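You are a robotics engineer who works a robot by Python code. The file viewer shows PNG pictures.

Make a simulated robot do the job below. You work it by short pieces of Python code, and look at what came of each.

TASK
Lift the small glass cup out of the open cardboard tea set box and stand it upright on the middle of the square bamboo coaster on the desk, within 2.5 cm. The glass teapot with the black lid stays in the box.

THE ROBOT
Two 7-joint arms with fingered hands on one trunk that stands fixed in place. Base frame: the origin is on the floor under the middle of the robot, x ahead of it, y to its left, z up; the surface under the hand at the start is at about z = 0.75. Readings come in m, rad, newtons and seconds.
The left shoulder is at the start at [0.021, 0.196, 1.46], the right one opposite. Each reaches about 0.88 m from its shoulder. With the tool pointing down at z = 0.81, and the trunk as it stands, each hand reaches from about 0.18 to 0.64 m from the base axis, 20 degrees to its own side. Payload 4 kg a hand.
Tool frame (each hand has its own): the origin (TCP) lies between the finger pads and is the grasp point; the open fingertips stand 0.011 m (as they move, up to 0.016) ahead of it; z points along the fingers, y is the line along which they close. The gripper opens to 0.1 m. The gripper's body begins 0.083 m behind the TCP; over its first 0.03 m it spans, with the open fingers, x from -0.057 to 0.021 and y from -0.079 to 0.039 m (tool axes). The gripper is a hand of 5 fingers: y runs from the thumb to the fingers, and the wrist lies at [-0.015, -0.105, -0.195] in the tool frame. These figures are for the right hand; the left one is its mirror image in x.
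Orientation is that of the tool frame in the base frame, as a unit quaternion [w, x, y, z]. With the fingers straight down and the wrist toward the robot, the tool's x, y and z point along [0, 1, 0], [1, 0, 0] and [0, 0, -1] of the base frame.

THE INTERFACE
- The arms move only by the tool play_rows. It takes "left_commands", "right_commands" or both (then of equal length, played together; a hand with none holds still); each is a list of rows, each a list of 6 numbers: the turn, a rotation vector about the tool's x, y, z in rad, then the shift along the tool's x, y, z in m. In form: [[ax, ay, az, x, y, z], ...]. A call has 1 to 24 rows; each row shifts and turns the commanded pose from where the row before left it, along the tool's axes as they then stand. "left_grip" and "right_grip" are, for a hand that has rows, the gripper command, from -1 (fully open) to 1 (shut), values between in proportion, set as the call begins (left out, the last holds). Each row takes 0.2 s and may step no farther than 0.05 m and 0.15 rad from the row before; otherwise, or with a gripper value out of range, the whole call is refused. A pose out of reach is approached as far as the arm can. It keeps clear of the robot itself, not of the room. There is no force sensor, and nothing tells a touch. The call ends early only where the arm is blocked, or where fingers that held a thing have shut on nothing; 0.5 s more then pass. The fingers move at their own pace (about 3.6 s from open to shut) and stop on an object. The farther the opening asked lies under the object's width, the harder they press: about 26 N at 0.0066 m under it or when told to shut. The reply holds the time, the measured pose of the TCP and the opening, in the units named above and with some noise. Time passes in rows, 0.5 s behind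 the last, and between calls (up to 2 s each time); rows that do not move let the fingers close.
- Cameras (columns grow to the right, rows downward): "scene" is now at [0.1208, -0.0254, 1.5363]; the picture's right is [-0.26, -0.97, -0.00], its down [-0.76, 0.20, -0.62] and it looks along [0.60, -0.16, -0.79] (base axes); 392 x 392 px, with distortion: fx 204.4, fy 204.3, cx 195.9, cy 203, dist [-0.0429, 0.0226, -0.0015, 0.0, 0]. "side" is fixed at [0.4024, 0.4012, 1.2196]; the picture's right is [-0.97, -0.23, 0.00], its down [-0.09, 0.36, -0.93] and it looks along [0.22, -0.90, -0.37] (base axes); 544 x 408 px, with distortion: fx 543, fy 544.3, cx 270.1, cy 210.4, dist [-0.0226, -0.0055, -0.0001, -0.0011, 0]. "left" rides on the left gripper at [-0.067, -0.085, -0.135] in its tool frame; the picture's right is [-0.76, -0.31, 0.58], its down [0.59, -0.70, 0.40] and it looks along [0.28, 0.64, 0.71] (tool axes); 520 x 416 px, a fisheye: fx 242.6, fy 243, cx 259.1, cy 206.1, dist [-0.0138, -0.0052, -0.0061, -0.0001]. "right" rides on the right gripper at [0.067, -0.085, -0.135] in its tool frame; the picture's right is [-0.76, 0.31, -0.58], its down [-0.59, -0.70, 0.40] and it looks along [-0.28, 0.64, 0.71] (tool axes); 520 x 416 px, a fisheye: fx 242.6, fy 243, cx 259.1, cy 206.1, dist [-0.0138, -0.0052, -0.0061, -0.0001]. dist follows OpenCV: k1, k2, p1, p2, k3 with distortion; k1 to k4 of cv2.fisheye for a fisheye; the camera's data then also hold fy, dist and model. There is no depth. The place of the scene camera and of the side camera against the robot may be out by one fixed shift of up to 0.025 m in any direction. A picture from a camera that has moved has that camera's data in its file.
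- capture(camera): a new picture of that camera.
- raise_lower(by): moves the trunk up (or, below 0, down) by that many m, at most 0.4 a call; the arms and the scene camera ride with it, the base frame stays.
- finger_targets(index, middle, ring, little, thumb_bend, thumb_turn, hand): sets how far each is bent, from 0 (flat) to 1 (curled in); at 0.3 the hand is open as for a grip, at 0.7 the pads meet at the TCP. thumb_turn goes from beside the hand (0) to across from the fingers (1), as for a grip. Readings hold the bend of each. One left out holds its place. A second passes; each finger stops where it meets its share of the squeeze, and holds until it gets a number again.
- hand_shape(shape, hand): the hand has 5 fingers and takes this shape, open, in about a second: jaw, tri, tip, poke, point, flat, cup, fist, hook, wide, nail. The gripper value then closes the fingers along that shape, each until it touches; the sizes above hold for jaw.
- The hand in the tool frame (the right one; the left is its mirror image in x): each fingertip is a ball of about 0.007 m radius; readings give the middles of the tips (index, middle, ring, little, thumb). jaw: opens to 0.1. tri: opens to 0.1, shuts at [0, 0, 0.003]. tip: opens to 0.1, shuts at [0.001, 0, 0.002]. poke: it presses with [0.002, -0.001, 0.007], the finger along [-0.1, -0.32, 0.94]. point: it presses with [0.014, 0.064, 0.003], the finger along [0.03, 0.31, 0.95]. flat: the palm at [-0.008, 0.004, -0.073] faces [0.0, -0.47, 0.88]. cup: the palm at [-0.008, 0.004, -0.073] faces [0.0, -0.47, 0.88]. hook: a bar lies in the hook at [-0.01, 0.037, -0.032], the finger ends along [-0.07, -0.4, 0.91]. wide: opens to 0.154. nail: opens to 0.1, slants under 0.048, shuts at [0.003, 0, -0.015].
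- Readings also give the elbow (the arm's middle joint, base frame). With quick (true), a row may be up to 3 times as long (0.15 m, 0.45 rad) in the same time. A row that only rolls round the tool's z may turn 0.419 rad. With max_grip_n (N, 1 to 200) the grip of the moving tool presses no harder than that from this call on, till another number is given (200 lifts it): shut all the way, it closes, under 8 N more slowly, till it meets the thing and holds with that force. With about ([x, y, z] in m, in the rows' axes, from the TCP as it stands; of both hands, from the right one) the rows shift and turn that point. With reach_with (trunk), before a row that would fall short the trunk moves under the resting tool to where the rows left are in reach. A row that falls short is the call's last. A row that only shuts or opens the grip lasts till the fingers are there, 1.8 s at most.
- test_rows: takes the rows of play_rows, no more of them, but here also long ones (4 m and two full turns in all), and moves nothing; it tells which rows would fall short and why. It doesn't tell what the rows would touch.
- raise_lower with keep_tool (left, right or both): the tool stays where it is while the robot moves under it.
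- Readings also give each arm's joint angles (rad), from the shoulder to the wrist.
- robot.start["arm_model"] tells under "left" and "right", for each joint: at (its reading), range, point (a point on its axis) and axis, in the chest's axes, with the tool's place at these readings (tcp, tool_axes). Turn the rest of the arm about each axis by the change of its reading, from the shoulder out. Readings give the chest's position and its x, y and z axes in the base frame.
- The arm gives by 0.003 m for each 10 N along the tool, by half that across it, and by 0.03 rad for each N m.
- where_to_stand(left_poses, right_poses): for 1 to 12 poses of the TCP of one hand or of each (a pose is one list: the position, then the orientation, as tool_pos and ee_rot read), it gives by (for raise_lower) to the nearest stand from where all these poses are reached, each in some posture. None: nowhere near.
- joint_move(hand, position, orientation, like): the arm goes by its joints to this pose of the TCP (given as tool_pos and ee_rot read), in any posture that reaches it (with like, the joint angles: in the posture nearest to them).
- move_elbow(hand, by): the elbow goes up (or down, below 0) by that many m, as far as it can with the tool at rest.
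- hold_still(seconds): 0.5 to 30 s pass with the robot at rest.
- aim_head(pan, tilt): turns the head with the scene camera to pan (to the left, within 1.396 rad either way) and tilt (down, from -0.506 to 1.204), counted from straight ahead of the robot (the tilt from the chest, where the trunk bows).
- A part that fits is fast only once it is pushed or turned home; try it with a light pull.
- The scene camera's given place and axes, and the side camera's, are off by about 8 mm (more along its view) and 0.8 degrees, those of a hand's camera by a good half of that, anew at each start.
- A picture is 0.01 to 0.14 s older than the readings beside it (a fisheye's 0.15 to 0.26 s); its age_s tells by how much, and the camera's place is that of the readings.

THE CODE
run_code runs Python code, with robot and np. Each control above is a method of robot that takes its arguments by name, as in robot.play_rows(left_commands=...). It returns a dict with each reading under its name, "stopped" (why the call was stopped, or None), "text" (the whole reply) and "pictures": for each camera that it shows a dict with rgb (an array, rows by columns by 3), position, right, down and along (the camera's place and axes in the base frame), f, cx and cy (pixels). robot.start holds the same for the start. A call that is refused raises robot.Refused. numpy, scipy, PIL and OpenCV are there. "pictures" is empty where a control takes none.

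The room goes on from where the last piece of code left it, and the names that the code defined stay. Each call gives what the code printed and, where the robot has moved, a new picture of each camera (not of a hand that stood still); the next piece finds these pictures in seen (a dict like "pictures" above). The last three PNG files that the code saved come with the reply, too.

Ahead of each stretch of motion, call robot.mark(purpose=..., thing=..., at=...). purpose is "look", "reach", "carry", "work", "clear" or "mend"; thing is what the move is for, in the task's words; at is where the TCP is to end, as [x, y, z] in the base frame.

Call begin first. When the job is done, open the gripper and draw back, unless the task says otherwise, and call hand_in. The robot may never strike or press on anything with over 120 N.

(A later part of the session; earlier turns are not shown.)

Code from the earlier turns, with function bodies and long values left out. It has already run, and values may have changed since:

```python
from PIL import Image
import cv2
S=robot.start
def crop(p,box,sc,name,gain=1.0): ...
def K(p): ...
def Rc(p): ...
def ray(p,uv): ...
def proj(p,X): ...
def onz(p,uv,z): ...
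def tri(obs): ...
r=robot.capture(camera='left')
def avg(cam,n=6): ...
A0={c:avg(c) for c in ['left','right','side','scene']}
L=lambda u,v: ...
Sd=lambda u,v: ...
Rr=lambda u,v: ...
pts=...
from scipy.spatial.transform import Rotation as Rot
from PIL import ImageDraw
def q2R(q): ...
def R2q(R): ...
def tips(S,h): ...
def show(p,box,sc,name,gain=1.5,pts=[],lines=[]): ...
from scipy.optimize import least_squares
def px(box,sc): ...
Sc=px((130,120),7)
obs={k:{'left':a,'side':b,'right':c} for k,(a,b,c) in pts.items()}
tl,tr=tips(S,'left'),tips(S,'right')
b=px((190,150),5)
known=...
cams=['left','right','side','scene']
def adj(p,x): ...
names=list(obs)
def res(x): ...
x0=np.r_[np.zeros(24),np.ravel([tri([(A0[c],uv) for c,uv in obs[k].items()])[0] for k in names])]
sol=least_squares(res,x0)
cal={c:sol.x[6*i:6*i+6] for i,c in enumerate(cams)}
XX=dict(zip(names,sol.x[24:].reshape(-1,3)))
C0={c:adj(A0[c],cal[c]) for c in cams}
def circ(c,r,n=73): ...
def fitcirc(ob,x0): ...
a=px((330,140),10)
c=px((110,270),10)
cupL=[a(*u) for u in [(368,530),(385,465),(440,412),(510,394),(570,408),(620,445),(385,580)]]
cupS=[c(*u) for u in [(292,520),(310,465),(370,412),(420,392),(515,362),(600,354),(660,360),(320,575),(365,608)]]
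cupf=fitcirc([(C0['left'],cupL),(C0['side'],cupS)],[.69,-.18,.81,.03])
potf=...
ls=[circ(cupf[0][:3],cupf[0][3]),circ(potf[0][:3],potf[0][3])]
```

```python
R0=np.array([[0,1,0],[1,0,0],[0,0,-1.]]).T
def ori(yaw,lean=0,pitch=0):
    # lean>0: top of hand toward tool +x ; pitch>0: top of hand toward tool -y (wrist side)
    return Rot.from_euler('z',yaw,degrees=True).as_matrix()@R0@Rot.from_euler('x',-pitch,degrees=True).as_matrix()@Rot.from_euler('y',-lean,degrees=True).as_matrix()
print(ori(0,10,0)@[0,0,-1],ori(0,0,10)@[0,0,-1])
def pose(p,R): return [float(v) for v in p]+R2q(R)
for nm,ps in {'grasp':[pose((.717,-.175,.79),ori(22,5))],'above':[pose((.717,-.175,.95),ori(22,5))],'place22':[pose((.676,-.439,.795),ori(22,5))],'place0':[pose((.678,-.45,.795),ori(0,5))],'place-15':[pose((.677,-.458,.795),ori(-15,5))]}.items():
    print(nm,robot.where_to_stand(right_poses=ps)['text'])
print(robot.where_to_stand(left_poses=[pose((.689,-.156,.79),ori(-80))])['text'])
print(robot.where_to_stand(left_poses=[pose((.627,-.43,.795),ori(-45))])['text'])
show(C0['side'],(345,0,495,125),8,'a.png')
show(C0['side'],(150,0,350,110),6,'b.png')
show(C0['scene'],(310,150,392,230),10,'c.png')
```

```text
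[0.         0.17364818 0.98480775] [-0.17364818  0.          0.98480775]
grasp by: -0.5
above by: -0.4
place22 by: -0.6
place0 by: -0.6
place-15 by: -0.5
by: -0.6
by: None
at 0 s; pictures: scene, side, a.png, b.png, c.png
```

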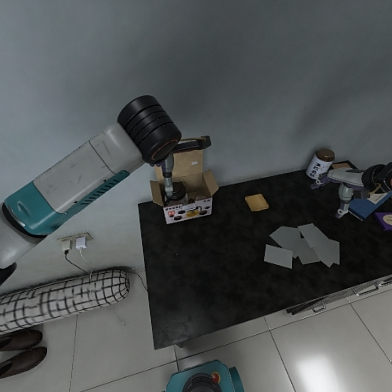

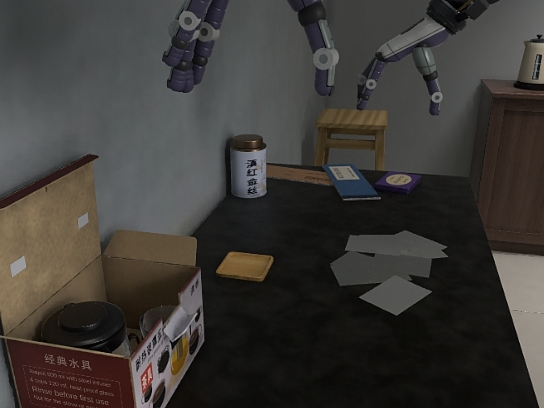

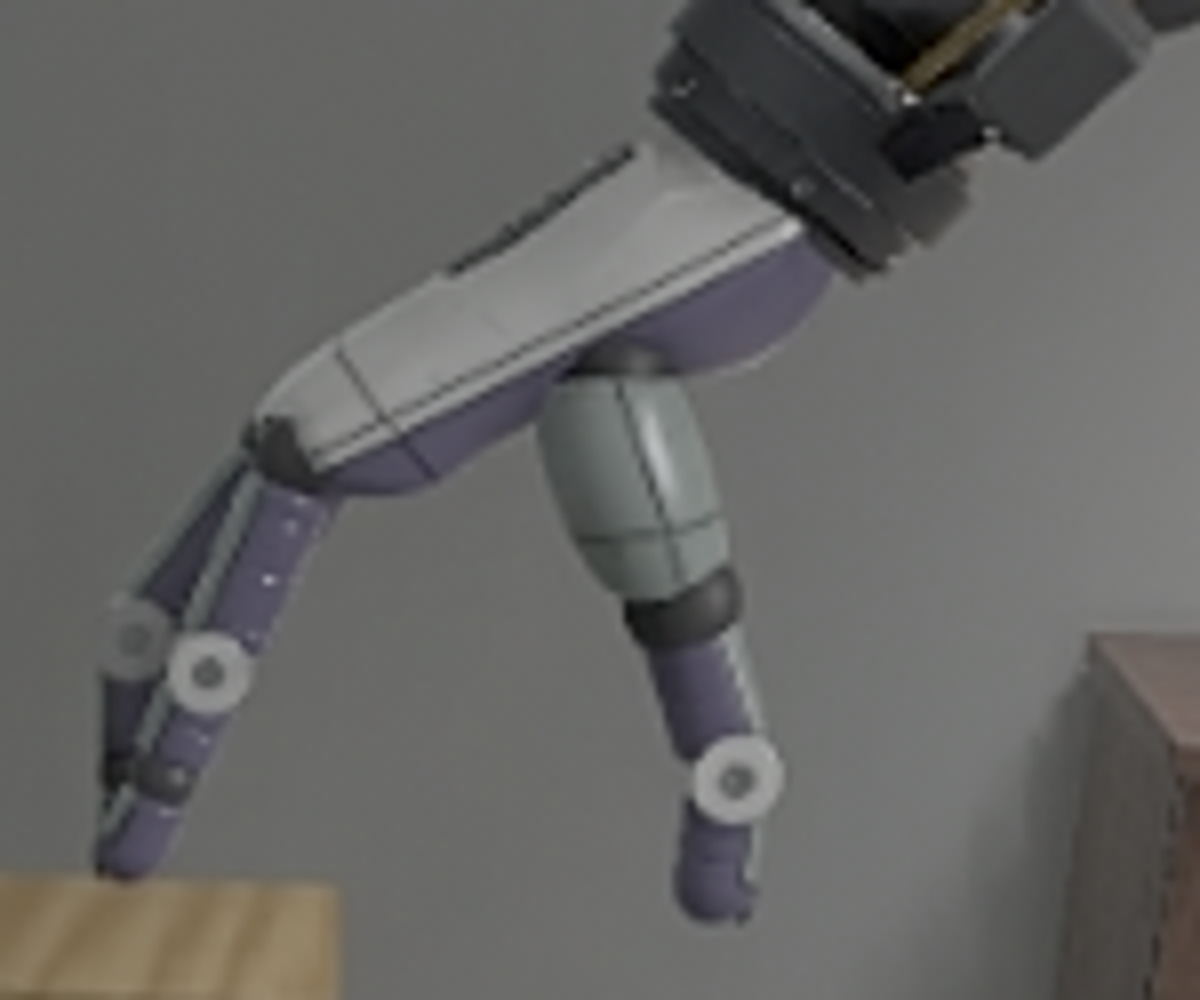

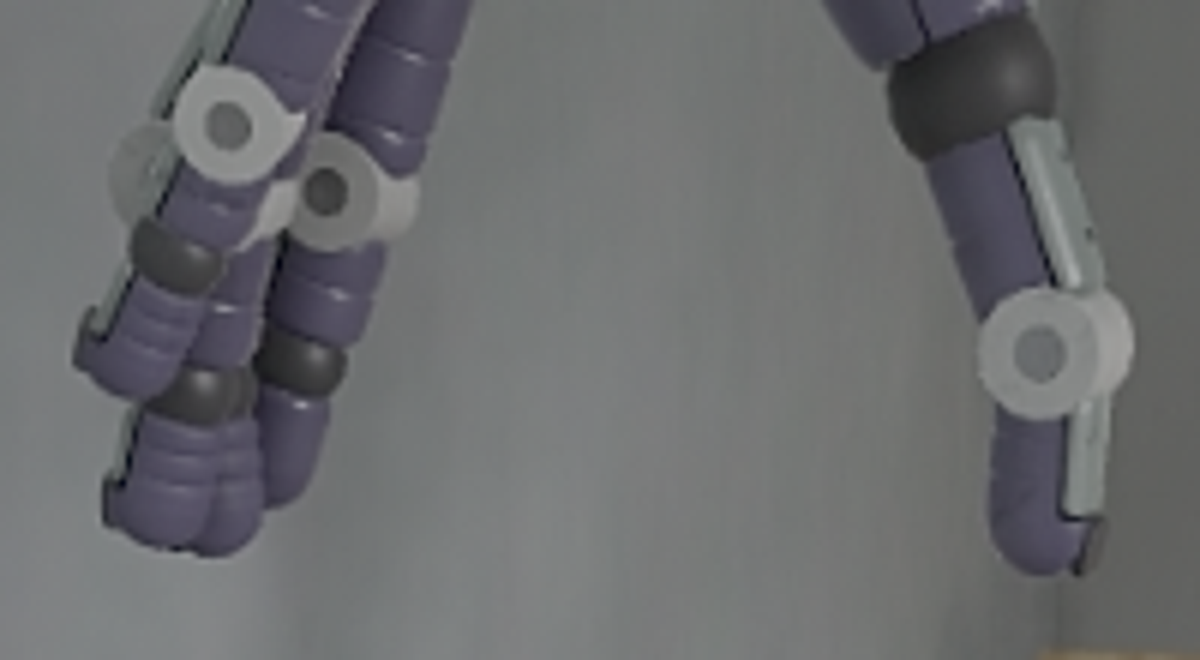

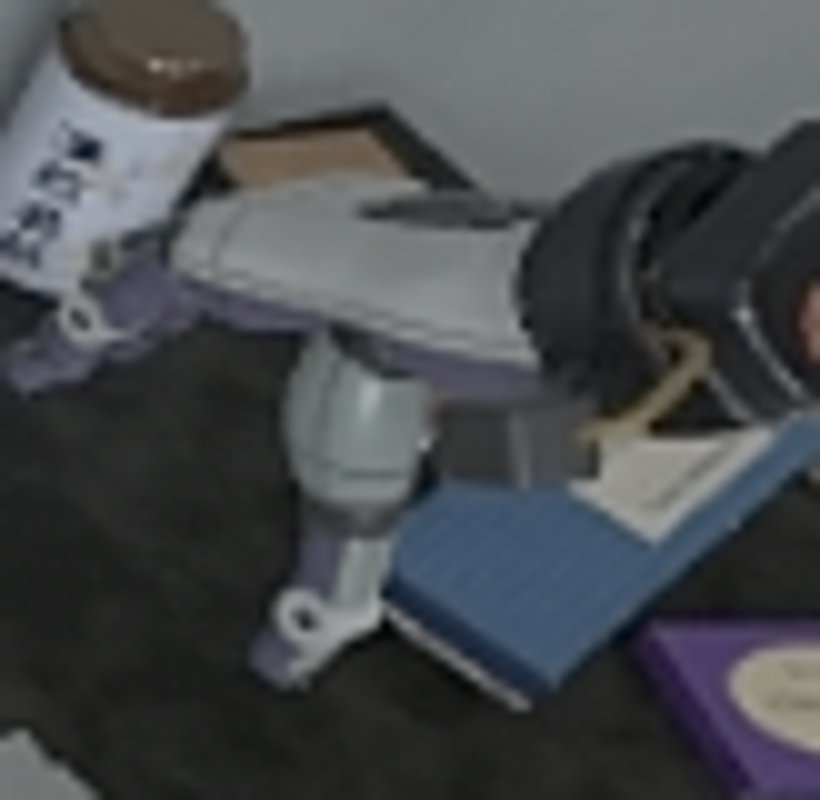

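```python
AM=S['arm_model']
def fk(h,q,allp=False):
    m=AM[h]; R=np.eye(3); t=np.zeros(3); ps=[]
    for i in range(7):
        a=np.array(m['axis'][i]);a/=np.linalg.norm(a);p=np.array(m['point'][i])
        ps.append(R@p+t)
        Ri=Rot.from_rotvec(a*(q[i]-m['at'][i])).as_matrix()
        t=t+R@(p-Ri@p); R=R@Ri
    T=np.array(m['tool_axes']).T; u,s,vt=np.linalg.svd(T)
    o=(R@np.array(m['tcp'])+t,R@u@vt)
    return o+(np.array(ps),) if allp else o
for e in [0.035,0.1,0.2,0.3,0.4,0.5,0.6,0.8,1.0]:
    q=list(AM['right']['at']);q[3]=e;ps=fk('right',q,True)[2];print(e,np.linalg.norm(ps[5]-ps[1]).round(4))
def wd(p,R,by,h='right'):
    s=1 if h=='right' else -1
    return np.linalg.norm(np.array(p)+R@[-.015*s,-.105,-.195]-[.0215,-.1965*s,1.4594+by]).round(3)
for nm,(p,R) in {'grasp':((.717,-.175,.79),ori(22,5)),'above':((.717,-.175,.95),ori(22,5)),'p22':((.676,-.439,.795),ori(22,5)),'p0':((.678,-.45,.795),ori(0,5)),'p-15':((.677,-.458,.795),ori(-15,5)),'p-25':((.675,-.463,.795),ori(-25,5)),
 'grasp pitch10':((.717,-.175,.79),ori(22,5,10)),'p0 pitch10':((.678,-.45,.795),ori(0,5,10)),'p-15 pitch10':((.677,-.458,.795),ori(-15,5,10))}.items():
    print(nm,[float(wd(p,R,b)) for b in(-.25,-.3,-.35,-.4,-.45,-.5,-.6)],robot.where_to_stand(right_poses=[pose(p,R)])['text'])
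# hand outline in tool frame
Rt=q2R(S['right_ee_rot']);pt=np.array(S['right_tool_pos'])
def ontool(uv,x):
    p=C0['side'];d=Rt.T@ray(p,px((345,0),8)(*uv));o=Rt.T@(p['position']-pt);return (o+d*(x-o[0])/d[0]).round(4)
for nm,uv,x in [('itip',(140,840),.006),('iDIP',(165,778),.008),('iPIP',(208,672),.018),('mPIP',(132,637),-.003),('iMCP',(285,460),.014),('thbase',(610,365),0),('thL',(537,420),0),('thR',(715,440),0),('thMCP',(685,605),0),('thIP',(736,780),.009),('thtip',(712,885),0),('heel',(780,350),0),('heel2',(835,280),0),('flange',(875,280),-.005),('fl2',(965,205),-.015),('cam',(1035,158),.067)]:
    print(nm,ontool(uv,x))
print('desk',onz(C0['scene'],(154,349),.7474),onz(C0['scene'],(391,273),.7474))
```

```text
0.035 0.6609
0.1 0.6622
0.2 0.6627
0.3 0.6617
0.4 0.6589
0.5 0.6545
0.6 0.6485
0.8 0.6316
1.0 0.6085
grasp [0.638, 0.622, 0.61, 0.602, 0.598, 0.598, 0.611] by: -0.5
above [0.601, 0.598, 0.599, 0.604, 0.613, 0.626, 0.663] by: -0.4
p22 [0.66, 0.645, 0.634, 0.627, 0.623, 0.624, 0.636] by: -0.6
p0 [0.644, 0.629, 0.618, 0.61, 0.606, 0.607, 0.62] by: -0.6
p-15 [0.64, 0.625, 0.613, 0.605, 0.602, 0.602, 0.615] by: -0.5
p-25 [0.64, 0.624, 0.613, 0.605, 0.601, 0.602, 0.615] by: -0.5
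grasp pitch10 [0.619, 0.601, 0.586, 0.576, 0.57, 0.568, 0.578] by: -0.4
p0 pitch10 [0.625, 0.607, 0.594, 0.584, 0.578, 0.577, 0.587] by: -0.5
p-15 pitch10 [0.618, 0.6, 0.586, 0.576, 0.571, 0.569, 0.58] by: -0.4
itip [ 0.006   0.0534 -0.0018]
iDIP [ 0.008   0.0491 -0.0147]
iPIP [ 0.018   0.0416 -0.0373]
mPIP [-0.003   0.0582 -0.0403]
iMCP [ 0.014   0.0301 -0.0773]
thbase [ 0.     -0.0289 -0.0953]
thL [ 0.     -0.0163 -0.0848]
thR [ 0.     -0.0496 -0.0822]
thMCP [ 0.     -0.0474 -0.0513]
thIP [ 0.009  -0.0601 -0.0199]
thtip [ 0.     -0.0584  0.0023]
heel [ 0.     -0.0597 -0.099 ]
heel2 [ 0.     -0.0682 -0.1118]
flange [-0.005  -0.0758 -0.1117]
fl2 [-0.015  -0.0912 -0.1249]
cam [ 0.067  -0.0939 -0.1369]
desk [0.19830967 0.09943992 0.7474    ] [ 0.20091833 -0.80037504  0.7474    ]
at 0 s; pictures: scene, side
```

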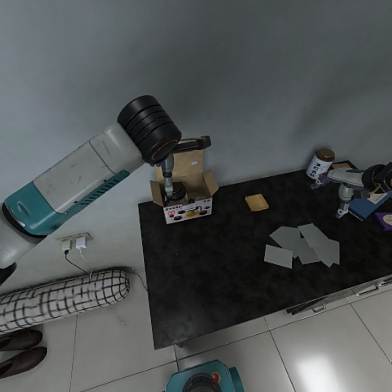

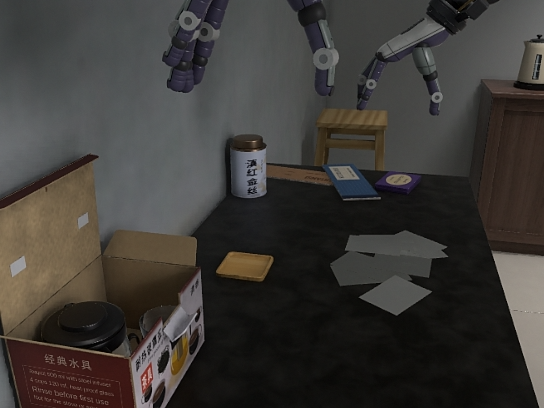

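```python
def rel(p0,Ra,p1,Rb): return [float(v) for v in np.r_[Rot.from_matrix(Ra.T@Rb).as_rotvec(),Ra.T@(np.array(p1)-np.array(p0))]]
for nm,(p,R) in {'grasp':((.717,-.175,.79),ori(22,5)),'above':((.717,-.175,.95),ori(22,5)),'p0':((.678,-.45,.795),ori(0,5)),'p-15':((.677,-.458,.795),ori(-15,5)),'far':((.9,-.181,1.265),ori(0))}.items():
    print(nm,robot.test_rows(right_commands=[rel(pt,Rt,p,R)])['text'])
for z in [1.265,1.065,.965,.865,.765]:
    print(z,[(x,robot.where_to_stand(right_poses=[pose((x+.0215+.105,-.181,z),ori(0))])['text'][4:]) for x in [.5,.54,.56,.58,.6,.62,.64,.66,.7,.75,.8]])
show(C0['scene'],(120,272,392,392),5,'a.png',gain=2.0)
show(C0['right'],(0,260,260,416),4,'b.png',gain=2.0)
```

```text
grasp right hand would fall short: row 1 (row 1: the arm is stretched; short by 0.133 m and 0.105 rad; the last pose is in reach with the trunk moved by -0.3 m; with reach_with the robot looks for a place from which the rows are in reach)
right fingertips at the last pose, as now bent (base frame): [[0.764, -0.149, 0.789], [0.773, -0.164, 0.787], [0.779, -0.179, 0.792], [0.78, -0.193, 0.814], [0.662, -0.197, 0.787]]
above right hand would fall short: row 1 (row 1: the arm is stretched; short by 0.017 m and 0.017 rad; the last pose is in reach with the trunk moved by -0.15 m; with reach_with the robot looks for a place from which the rows are in reach)
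right fingertips at the last pose, as now bent (base frame): [[0.765, -0.148, 0.949], [0.773, -0.163, 0.947], [0.779, -0.179, 0.952], [0.78, -0.192, 0.974], [0.662, -0.196, 0.947]]
p0 right hand would fall short: row 1 (row 1: the arm is stretched; short by 0.117 m and 0.017 rad; the last pose is in reach with the trunk moved by -0.3 m; with reach_with the robot looks for a place from which the rows are in reach)
right fingertips at the last pose, as now bent (base frame): [[0.732, -0.444, 0.795], [0.734, -0.461, 0.792], [0.734, -0.478, 0.798], [0.73, -0.491, 0.82], [0.619, -0.45, 0.792]]
p-15 right hand would fall short: row 1 (row 1: the arm is stretched; short by 0.112 m and 0.087 rad; the last pose is in reach with the trunk moved by -0.3 m; with reach_with the robot looks for a place from which the rows are in reach)
right fingertips at the last pose, as now bent (base frame): [[0.73, -0.466, 0.795], [0.728, -0.483, 0.792], [0.723, -0.499, 0.798], [0.716, -0.511, 0.82], [0.619, -0.443, 0.792]]
far right hand would fall short: row 1 (row 1: the arm is stretched; short by 0.145 m and 0.0 rad; no clear posture reaches the last pose from here; with reach_with the robot looks for a place from which the rows are in reach)
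right fingertips at the last pose, as now bent (base frame): [[0.954, -0.174, 1.264], [0.956, -0.191, 1.26], [0.956, -0.208, 1.264], [0.952, -0.223, 1.285], [0.841, -0.18, 1.262]]
1.265 [(0.5, '0.0'), (0.54, '0.0'), (0.56, '0.0'), (0.58, '0.0'), (0.6, '0.0'), (0.62, '0.0'), (0.64, 'None'), (0.66, 'None'), (0.7, 'None'), (0.75, 'None'), (0.8, 'None')]
1.065 [(0.5, '-0.1'), (0.54, '-0.2'), (0.56, '-0.2'), (0.58, '-0.2'), (0.6, '-0.2'), (0.62, '-0.3'), (0.64, '-0.3'), (0.66, 'None'), (0.7, 'None'), (0.75, 'None'), (0.8, 'None')]
0.965 [(0.5, '-0.2'), (0.54, '-0.3'), (0.56, '-0.4'), (0.58, '-0.4'), (0.6, '-0.4'), (0.62, '-0.4'), (0.64, '-0.4'), (0.66, '-0.4'), (0.7, 'None'), (0.75, 'None'), (0.8, 'None')]
0.865 [(0.5, '-0.2'), (0.54, '-0.3'), (0.56, '-0.4'), (0.58, '-0.4'), (0.6, '-0.5'), (0.62, '-0.6'), (0.64, '-0.6'), (0.66, '-0.6'), (0.7, '-0.6'), (0.75, 'None'), (0.8, 'None')]
0.765 [(0.5, '-0.3'), (0.54, '-0.4'), (0.56, '-0.4'), (0.58, '-0.5'), (0.6, '-0.5'), (0.62, '-0.6'), (0.64, '-0.6'), (0.66, '-0.6'), (0.7, '-0.6'), (0.75, 'None'), (0.8, 'None')]
at 0 s; pictures: scene, side, a.png, b.png
```

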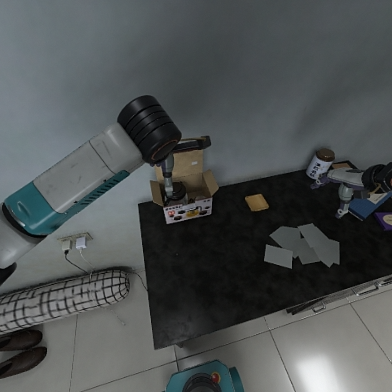

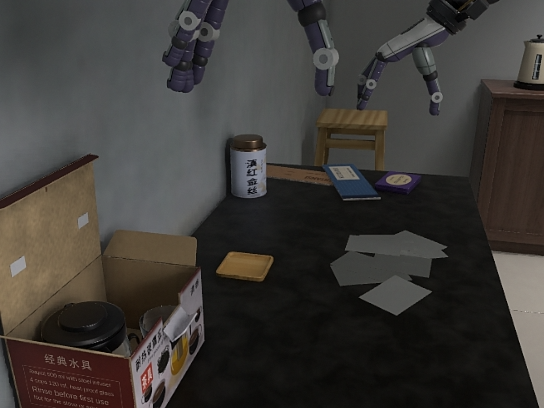

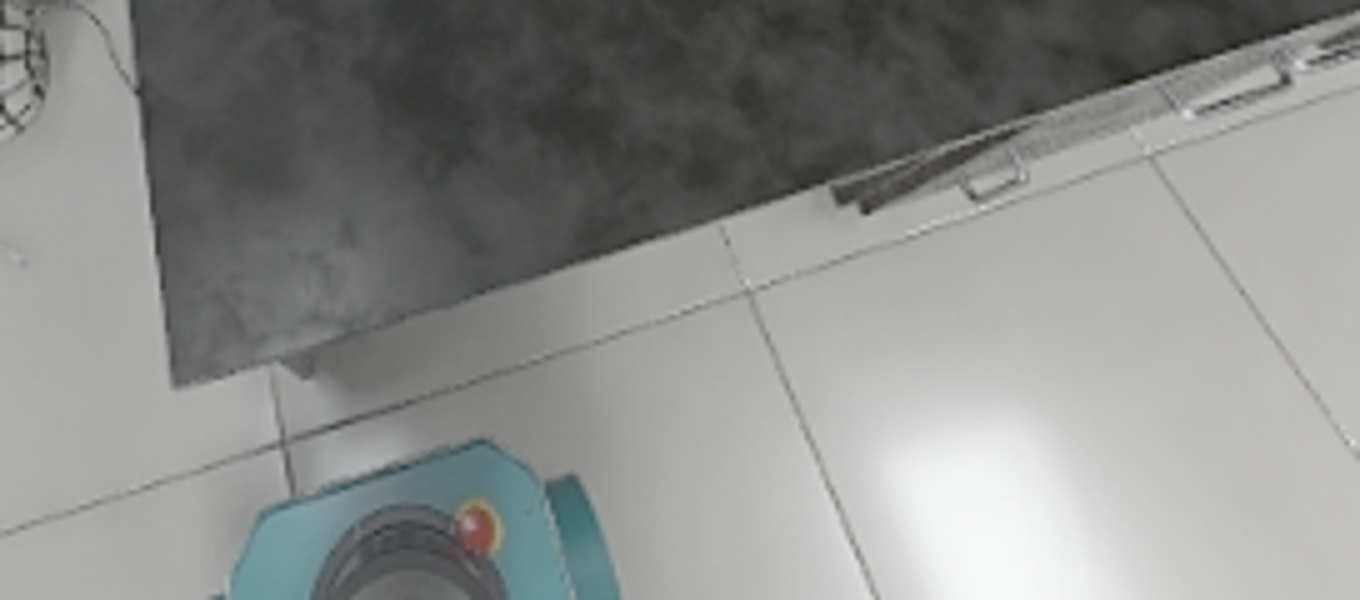

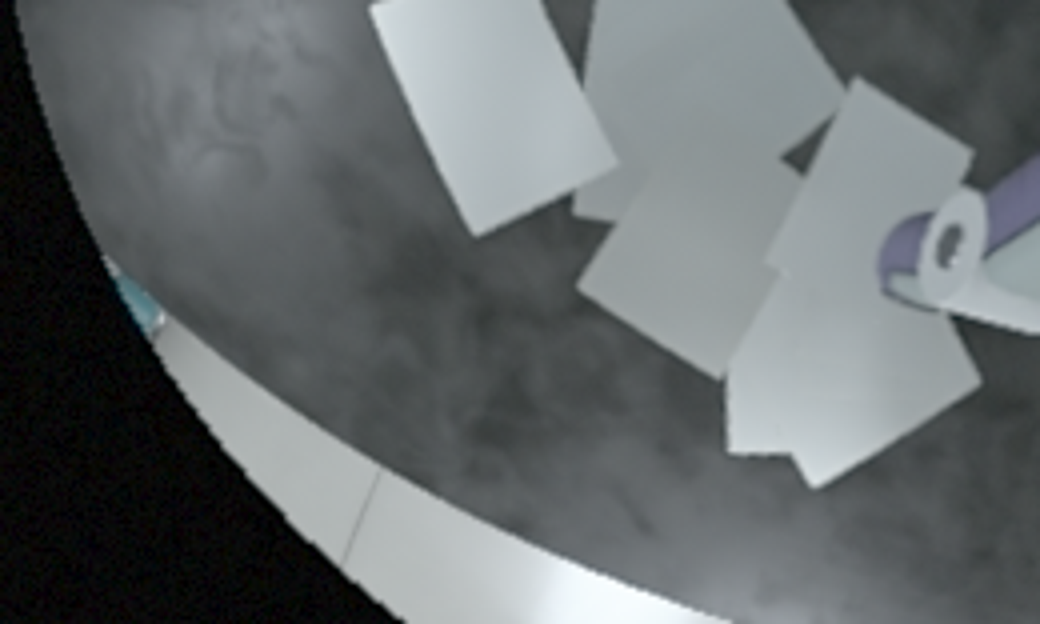

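```python
robot.mark(purpose='reach',thing='small glass cup',at=[0.715,-0.178,0.935])
r=robot.raise_lower(by=-0.32,keep_tool='right'); print(r['text'])
def cur(r): return np.array(r['right_tool_pos']),q2R(r['right_ee_rot'])
p0,Ra=cur(r)
seq=[((.715,-.178,.935),ori(22,5,-2)),((.717,-.175,.79),ori(22,5,-2)),((.717,-.175,.98),ori(22,5,-2)),((.68,-.44,.95),ori(-10,5,-2)),((.678,-.455,.795),ori(-10,5,-2))]
rows=[];a=(p0,Ra)
for b in seq: rows.append(rel(*a,*b)); a=b
print(robot.test_rows(right_commands=rows)['text'])
```

```text
time_s: 6.1
left_tool_pos: [0.5182, -0.0443, 0.8325]
left_ee_rot: [-0.001, 0.707, 0.707, 0.0]
left_opening: 0.0999
left_shape: jaw
left_bend: [0.3, 0.3, 0.3, 0.3, 0.3, 0.98]
left_fingertips: [[-0.0063, 0.0544, -0.0001], [0.0105, 0.0565, 0.0044], [0.0278, 0.0578, -0.0001], [0.0436, 0.0528, -0.0214], [-0.0001, -0.0578, 0.0026]]
left_joint angles: [0.696, 0.068, -0.798, 1.868, 0.016, -1.787, 0.805]
left_elbow: [0.2599, 0.1973, 0.8632]
right_tool_pos: [0.4048, -0.4871, 1.0501]
right_ee_rot: [0.0, 0.707, 0.707, 0.001]
right_opening: 0.0998
right_shape: jaw
right_bend: [0.3, 0.3, 0.3, 0.3, 0.3, 0.98]
right_fingertips: [[0.0055, 0.0549, -0.0004], [-0.0112, 0.0575, 0.004], [-0.0283, 0.0571, -0.0001], [-0.0419, 0.0523, -0.0209], [-0.0005, -0.0581, 0.0029]]
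right_joint angles: [-0.635, 1.339, 1.22, 1.99, 1.464, -1.442, 0.202]
right_elbow: [0.0244, -0.5361, 1.0899]
trunk travel left (down, up): [-0.336, 0.41]
chest position: [0.03, -0.0008, 1.1392]
chest axes: [[0.9954, 0.0016, -0.0956], [-0.0016, 1.0, 0.0001], [0.0956, 0.0, 0.9954]]
head pan, tilt: [-0.262, 0.906]
every row is in reach
right fingertips at the last pose, as now bent (base frame): [[0.732, -0.461, 0.792], [0.731, -0.478, 0.789], [0.728, -0.494, 0.795], [0.723, -0.507, 0.817], [0.62, -0.447, 0.794]]
at 6 s; pictures: scene, left, side
```

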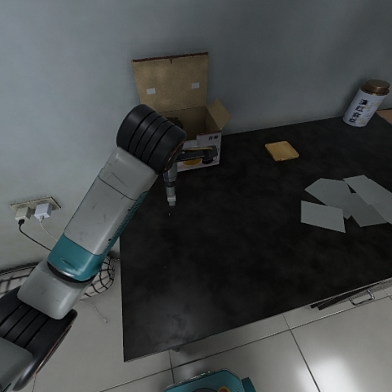

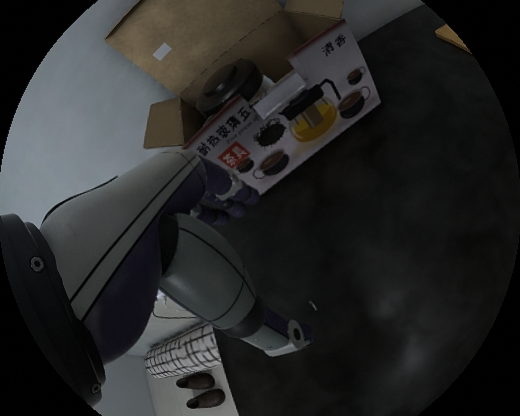

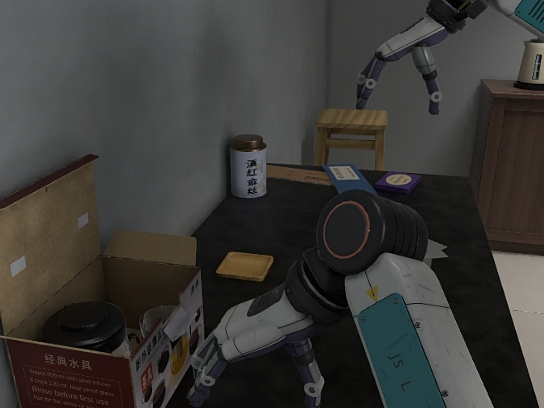

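```python
from scipy.spatial.transform import Slerp
def mkrows(a,poses):
    rows=[]
    for b in poses: rows.append(rel(*a,*b)); a=b
    return rows
def ease(n):
    t=np.arange(1,n+1)/n; return t*t*(3-2*t)
def bez(P,s):
    P=[np.array(p,float) for p in P]
    while len(P)>1: P=[(1-s)*a+s*b for a,b in zip(P[:-1],P[1:])]
    return P[0]
def path(a,b,n,via=[]):
    sl=Slerp([0,1],Rot.from_matrix([a[1],b[1]]))
    u=np.linspace(0,1,200);Q=np.array([bez([a[0]]+via+[b[0]],s) for s in u]);d=np.r_[0,np.cumsum(np.linalg.norm(np.diff(Q,axis=0),axis=1))]+u*1e-9
    return [(bez([a[0]]+via+[b[0]],np.interp(s*d[-1],d,u)),sl(min(s,1)).as_matrix()) for s in ease(n)]
def brief(r):
    for k in ['stopped','time_s','right_tool_pos','right_ee_rot','right_opening','right_bend','right_fingertips','right_joint angles','right_elbow','left_tool_pos','chest position']: print(k,r[k])
hov=(np.array([.715,-.177,.925]),ori(22,5,-2))
ps=path(cur(r),hov,17,via=[(.66,-.23,1.03)])
rows=mkrows(cur(r),ps); print(np.round([p for p,_ in ps],3)); print(np.linalg.norm(np.array(rows)[:,3:],axis=1).max())
t=robot.test_rows(right_commands=rows)['text'];print(t)
if t.startswith('every'):
    robot.mark(purpose='reach',thing='small glass cup',at=hov[0].tolist())
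    r=robot.play_rows(right_commands=rows,right_grip=0.44); brief(r)
```

```text
[[ 0.408 -0.484  1.05 ]
 [ 0.417 -0.474  1.049]
 [ 0.432 -0.46   1.048]
 [ 0.451 -0.441  1.046]
 [ 0.473 -0.418  1.043]
 [ 0.499 -0.393  1.039]
 [ 0.526 -0.365  1.034]
 [ 0.554 -0.337  1.027]
 [ 0.582 -0.309  1.019]
 [ 0.61  -0.281  1.009]
 [ 0.636 -0.255  0.997]
 [ 0.66  -0.231  0.983]
 [ 0.68  -0.211  0.968]
 [ 0.696 -0.196  0.953]
 [ 0.707 -0.185  0.939]
 [ 0.713 -0.179  0.929]
 [ 0.715 -0.177  0.925]]
0.04116784994355099
every row is in reach
right fingertips at the last pose, as now bent (base frame): [[0.763, -0.153, 0.921], [0.771, -0.168, 0.919], [0.778, -0.183, 0.924], [0.78, -0.197, 0.947], [0.661, -0.201, 0.923]]
stopped None
time_s 12.2
right_tool_pos [0.715, -0.1771, 0.9241]
right_ee_rot [0.026, 0.557, 0.829, -0.04]
right_opening 0.0279
right_bend [0.59, 0.59, 0.58, 0.59, 0.6, 1.0]
right_fingertips [[0.0055, 0.021, 0.0041], [-0.0111, 0.0211, 0.0042], [-0.0272, 0.0217, 0.0009], [-0.0433, 0.0243, -0.0108], [0.0005, -0.0225, 0.0032]]
right_joint angles [1.208, 0.442, -0.712, 1.225, 0.794, -1.367, 0.037]
right_elbow [0.3459, -0.3242, 1.0172]
left_tool_pos [0.5185, -0.0441, 0.8321]
chest position [0.0285, 0.0006, 1.1405]
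at 12 s; pictures: scene, right, side
```

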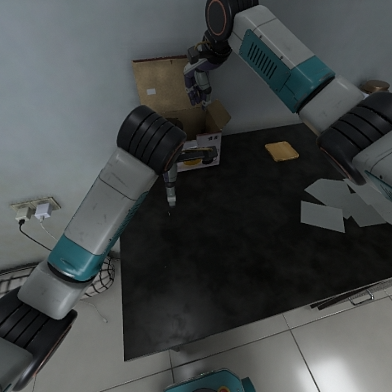

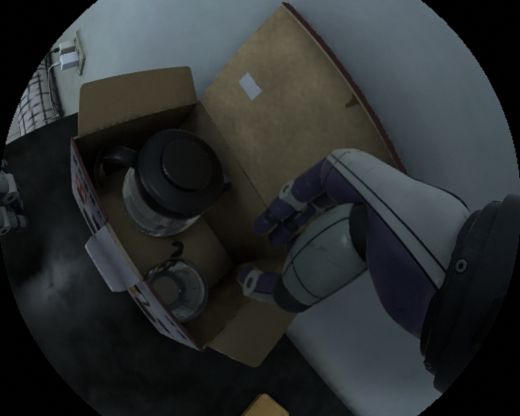

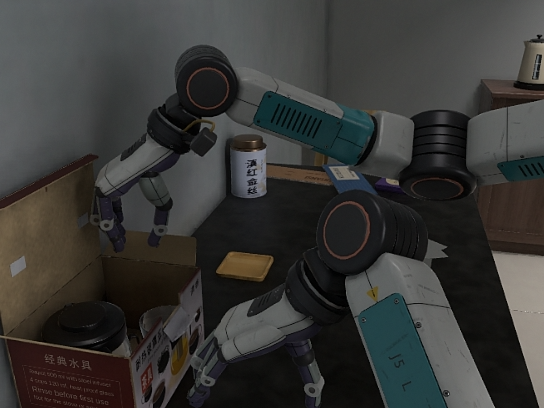

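```python
r1=r
A1={c:avg(c) for c in cams}; C1={c:adj(A1[c],cal[c]) for c in cams}
def seg(*P): return np.vstack([np.linspace(a,b,20) for a,b in zip(P[:-1],P[1:])])
boxl=seg(XX['FRtop'],XX['FLtop'],XX['BLtop'],XX['BRtop'],XX['FRtop'])
show(C1['right'],(50,50,330,380),3.5,'a.png',gain=1.8,lines=ls+[boxl],pts=[tips(r,'right')])
show(C1['right'],(125,225,245,360),8,'b.png',gain=2.0)
show(C1['side'],(70,130,230,350),5,'c.png',gain=1.6,pts=[tips(r,'right')])
```

```text
at 12 s; pictures: a.png, b.png, c.png
```

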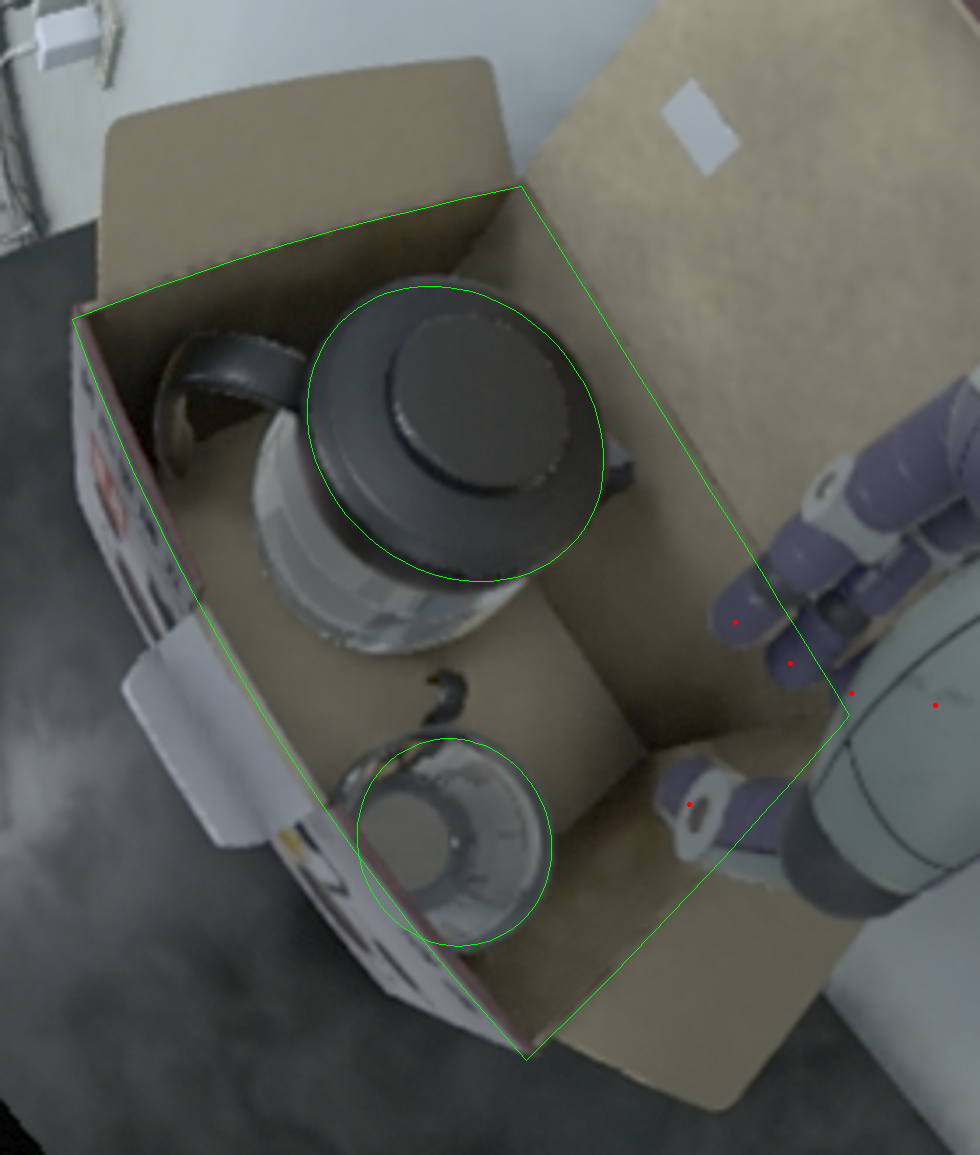

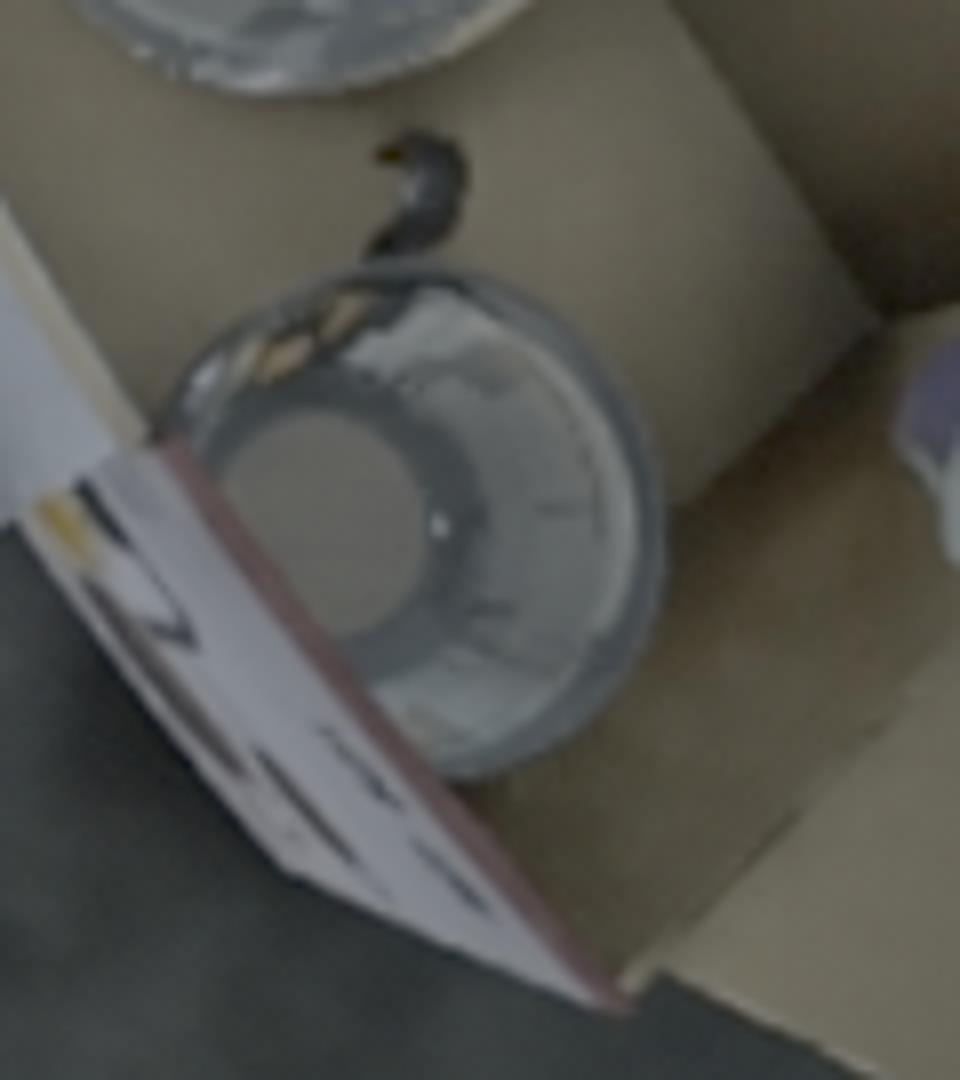

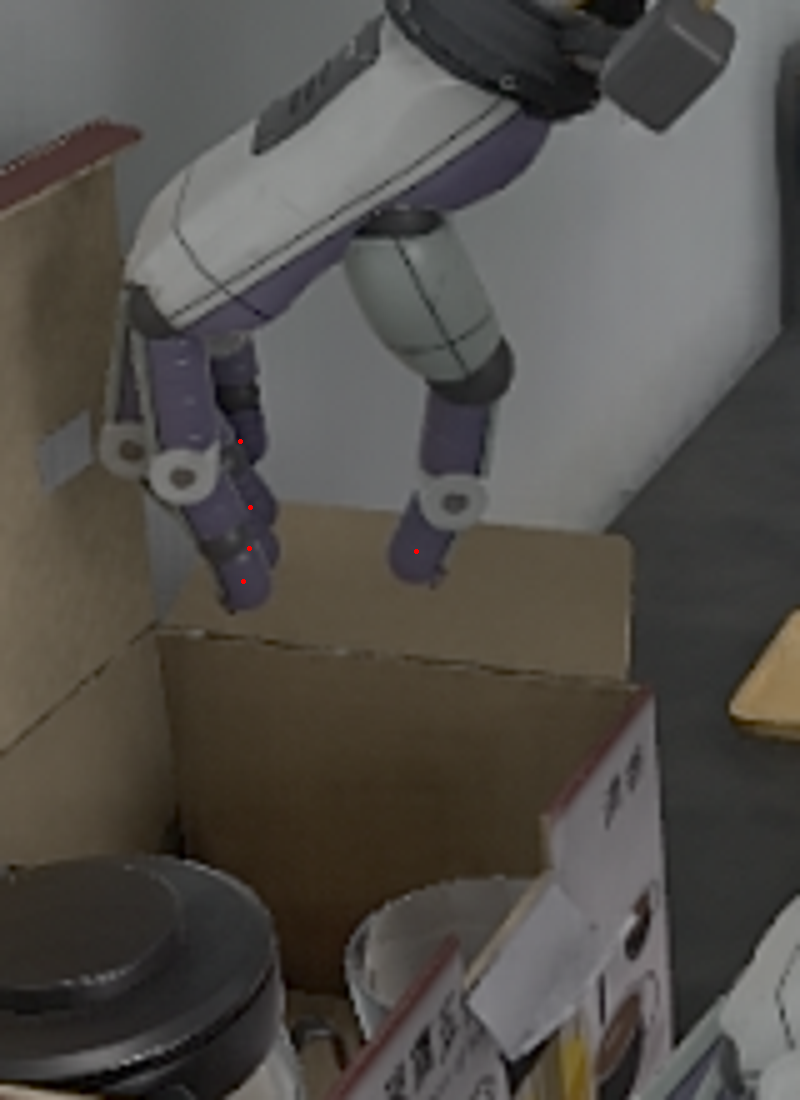

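```python
b=px((125,225),8); a=px((50,50),3.5); c=px((70,130),5)
cupR=[b(*u) for u in [(440,256),(520,280),(590,345),(645,440),(667,530),(655,625),(600,715),(530,765),(460,782)]]
cupf=fitcirc([(C0['left'],cupL),(C0['side'],cupS),(C1['right'],cupR)],[.69,-.18,.81,.03]);print(cupf)
print('handle',tri([(C0['left'],px((330,140),10)(310,532)),(C0['side'],px((110,270),10)(230,645)),(C1['right'],b(438,175))]))
print('bottom centre',tri([(C1['right'],b(320,520)),({'position':np.r_[cupf[0][:2],2],'right':[1,0,0],'down':[0,-1,0],'along':[0,0,-1],'f':100,'fy':100,'cx':0,'cy':0,'dist':[0,0,0,0,0],'model':'radial'},(0,0))]))
print('floor corner',onz(C1['right'],b(885,320),.751),'inner top FR',onz(C1['right'],b(617,980),.8695),'right wall top',onz(C1['right'],b(795,820),.8695))
print('pot body edge',[np.linalg.norm(onz(C1['right'],a(*u),.765)[:2]-potf[0][:2]).round(3) for u in [(255,520),(300,625),(380,655),(470,625)]])
potf2=fitcirc([(C0['side'],[Sd(*u) for u in [(166,520),(220,450),(470,430),(500,480),(400,565),(300,583),(200,565)]]),(C1['right'],[a(*u) for u in [(305,380),(345,305),(430,274),(520,305),(603,450),(580,535),(500,577),(420,565),(340,505)]])],[.74,-.08,.86,.045]);print(potf2)
p1,R1=cur(r1)
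for nm,u,v in [('iPIP',(182,477),(826,484)),('thIP',(455,502),(699,812))]:
    X,e=tri([(C1['side'],c(*u)),(C1['right'],a(*v))]);print(nm,(R1.T@(X-p1)).round(4),e)
def ont(uv,x):
    p=C1['side'];d=R1.T@ray(p,c(*uv));o=R1.T@(p['position']-p1);return (o+d*(x-o[0])/d[0]).round(4)
print([ (n,ont(u,x)) for n,u,x in [('iMCP',(165,305),.013),('mPIP',(130,450),-.002),('thMCP',(470,365),0),('thbase',(400,215),0)]])
```

```text
(array([ 0.6877, -0.1855,  0.8038,  0.035 ]), array([-1.2, -0.5, -0.3, -0.5, -0.9, -0.9, -2.4, -0.8, -0.6, -0.5, -0.9,
       -0.4, -0.2, -0.2, -1. , -0.6,  2.2,  2.1,  0.6, -0.1,  0.3,  0.5,
        0.3,  0.4,  0.3]))
handle (array([ 0.7192, -0.1492,  0.7985]), [array([-0.3,  0.7]), array([-1.3, -0.6]), array([0.1, 1.8])])
bottom centre (array([ 0.6882, -0.1847,  0.7497]), [array([0.1, 0.7]), array([ 0. , -0.1])])
floor corner [ 0.79972969 -0.22058135  0.751     ] inner top FR [ 0.65116024 -0.22088797  0.8695    ] right wall top [ 0.67870805 -0.22233285  0.8695    ]
pot body edge [np.float64(0.047), np.float64(0.048), np.float64(0.047), np.float64(0.051)]
(array([ 0.7415, -0.0822,  0.8568,  0.0474]), array([-0.6, -0.7, -1.4,  0.8,  0.7, -0.3, -0.8, -0.4,  0.3,  1.1,  0.5,
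       -0.2,  1. ,  0.4, -0.3, -0.4]))
iPIP [ 0.0166  0.0298 -0.0342] [array([-0.6, -0.8]), array([-1.5,  0.9])]
thIP [ 0.0081 -0.0331 -0.0154] [array([-1.1, -0.6]), array([-1.9,  1.9])]
[('iMCP', array([ 0.013 ,  0.0267, -0.0776])), ('mPIP', array([-0.002 ,  0.0443, -0.0322])), ('thMCP', array([ 0.    , -0.0417, -0.0486])), ('thbase', array([ 0.    , -0.0295, -0.0904]))]
at 12 s; pictures: none, as the robot has not moved
```

```python
cc=np.array([.6885,-.186]); 
def hand(op):  # op: 1 = as now, 0 = shut
    d=-.013*(1-op)
    ch={'i':[((.013,.027,-.078),.011),((.009,.031+.35*d,-.034),.0095),((.0055,.021+d,.004),.007)],
        'm':[((-.008,.030,-.078),.011),((-.010,.043+.35*d,-.033),.0095),((-.011,.021+d,.004),.007)],
        'r':[((-.028,.026,-.078),.011),((-.028,.036+.35*d,-.036),.009),((-.027,.022+d,.001),.007)],
        'l':[((-.047,.015,-.078),.011),((-.045,.028+.35*d,-.043),.0085),((-.0433,.024+1.3*d,-.011),.007)],
        'p':[((-.046,.015,-.078),.012),((-.044,-.06,-.11),.012)],
        't':[((0,-.03,-.085),.017),((0,-.042-.4*d,-.049),.012),((0,-.033-.8*d,-.016),.0095),((0,-.0225-d,.003),.008)]}
    return {k:np.vstack([np.linspace(np.r_[a[0],a[1]],np.r_[b[0],b[1]],10) for a,b in zip(v[:-1],v[1:])]) for k,v in ch.items()}
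hd=np.array([np.cos(np.radians(49)),np.sin(np.radians(49))])
H=seg(*[np.r_[cc+hd*rr,z] for rr,z in [(.033,.789),(.041,.796),(.047,.798),(.054,.794),(.057,.785),(.052,.772)]])
def clear(p,R):
    o={}
    for op in (1,.5,0):
        Q=np.vstack(list(hand(op).values())); X0=Q[:,:3]@R.T+p; rr=Q[:,3]
        for dz in np.arange(0,.09,.01):
            X=X0+[0,0,dz]
            e=lambda h,v:np.where(v>0,np.hypot(np.maximum(h,0),v),h)
            for k,v in {'wall':e(X[:,1]+.2215,X[:,2]-.8695),'front':e(X[:,0]-.651,X[:,2]-.8695),'back':.79-X[:,0],'pot':e(np.hypot(X[:,0]-.7415,X[:,1]+.083)-.048,X[:,2]-.86),'handle':np.linalg.norm(X[:,None]-H,axis=2).min(1)-.003}.items():
                o[k]=min(o.get(k,9),round(float((v-rr).min())*1000,1))
    return o
def gp(th,lean,pitch,z=.794):
    R=ori(th,lean,pitch); u=np.array([np.cos(np.radians(th)),np.sin(np.radians(th))])
    return np.r_[cc+u*.0315,z-.003]-R@[-.002,0,.003],R
for th in (14,18,22,26):
    for lean in (3,6,9,12): print(th,lean,gp(th,lean,-3)[0].round(4),clear(*gp(th,lean,-3)))
```

```text
14 3 [ 0.7187 -0.1763  0.7939] {'wall': -2.2, 'front': 9, 'back': 9, 'pot': 9, 'handle': 6.7}
14 6 [ 0.7186 -0.1761  0.7938] {'wall': -0.4, 'front': 9, 'back': 9, 'pot': 7.6, 'handle': 6.8}
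14 9 [ 0.7186 -0.176   0.7936] {'wall': 0.6, 'front': 9, 'back': 9, 'pot': 3.7, 'handle': 6.8}
14 12 [ 0.7186 -0.1758  0.7935] {'wall': 1.7, 'front': 9, 'back': 9, 'pot': -0.1, 'handle': 6.7}
18 3 [ 0.7179 -0.1742  0.7939] {'wall': 1.7, 'front': 9, 'back': 9, 'pot': 7.7, 'handle': 4.2}
18 6 [ 0.7179 -0.174   0.7938] {'wall': 3.0, 'front': 9, 'back': 9, 'pot': 3.9, 'handle': 4.3}
18 9 [ 0.7178 -0.1739  0.7936] {'wall': 4.0, 'front': 9, 'back': 9, 'pot': 0.1, 'handle': 4.0}
18 12 [ 0.7178 -0.1738  0.7935] {'wall': 5.1, 'front': 9, 'back': 9, 'pot': -3.7, 'handle': 3.8}
22 3 [ 0.717  -0.1721  0.7939] {'wall': 4.9, 'front': 9, 'back': 9, 'pot': 4.2, 'handle': 1.6}
22 6 [ 0.717  -0.172   0.7938] {'wall': 6.6, 'front': 9, 'back': 9, 'pot': 0.5, 'handle': 1.4}
22 9 [ 0.7169 -0.1719  0.7936] {'wall': 7.6, 'front': 9, 'back': 9, 'pot': -3.1, 'handle': 1.1}
22 12 [ 0.7169 -0.1718  0.7935] {'wall': 8.6, 'front': 9, 'back': 9, 'pot': -6.7, 'handle': 0.6}
26 3 [ 0.716  -0.1702  0.7939] {'wall': 7.6, 'front': 9, 'back': 9, 'pot': 0.8, 'handle': -1.3}
26 6 [ 0.7159 -0.1701  0.7938] {'wall': 9, 'front': 9, 'back': 9, 'pot': -2.3, 'handle': -1.7}
26 9 [ 0.7159 -0.1699  0.7936] {'wall': 9, 'front': 9, 'back': 9, 'pot': -5.7, 'handle': -2.0}
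26 12 [ 0.7158 -0.1698  0.7935] {'wall': 9, 'front': 9, 'back': 9, 'pot': -9.1, 'handle': -2.6}
at 12 s; pictures: none, as the robot has not moved
```

```python
G=gp(19,4,-3,.7935); print(G[0],clear(*G))
ps=path(hov,G,10,via=[(G[0][0],G[0][1],.915),(G[0][0],G[0][1],.89)])
rows=mkrows(hov,ps)
t=robot.test_rows(right_commands=rows)['text'];print(t)
if t.startswith('every'):
    robot.mark(purpose='reach',thing='small glass cup',at=G[0].tolist())
    r=robot.play_rows(right_commands=rows); brief(r)
    C2={c:adj(avg(c),cal[c]) for c in ['right','side','left']}
    cupc=circ([*cc,.804],.034)
    show(C2['right'],(130,150,400,400),4,'a.png',gain=2.0,lines=[cupc],pts=[tips(r,'right')])
    show(C2['side'],(70,220,230,380),6,'b.png',gain=1.8,pts=[tips(r,'right')])
```

```text
[ 0.71770734 -0.17361169  0.79334927] {'wall': 3.3, 'front': 9, 'back': 9, 'pot': 5.4, 'handle': 3.7}
every row is in reach
right fingertips at the last pose, as now bent (base frame): [[0.735, -0.163, 0.787], [0.74, -0.179, 0.788], [0.746, -0.194, 0.792], [0.754, -0.207, 0.805], [0.696, -0.183, 0.79]]
stopped None
time_s 14.7
right_tool_pos [0.7156, -0.1762, 0.7917]
right_ee_rot [0.015, 0.58, 0.813, -0.043]
right_opening 0.0279
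right_bend [0.59, 0.59, 0.58, 0.59, 0.6, 1.0]
right_fingertips [[0.0055, 0.021, 0.0041], [-0.0111, 0.0211, 0.0042], [-0.0272, 0.0217, 0.0009], [-0.0433, 0.0243, -0.0108], [0.0005, -0.0225, 0.0032]]
right_joint angles [1.042, 0.386, -0.737, 1.087, 0.698, -1.131, 0.045]
right_elbow [0.3271, -0.3068, 0.9698]
left_tool_pos [0.5196, -0.0427, 0.8321]
chest position [0.0287, 0.0004, 1.1404]
at 15 s; pictures: scene, right, side, a.png, b.png
```

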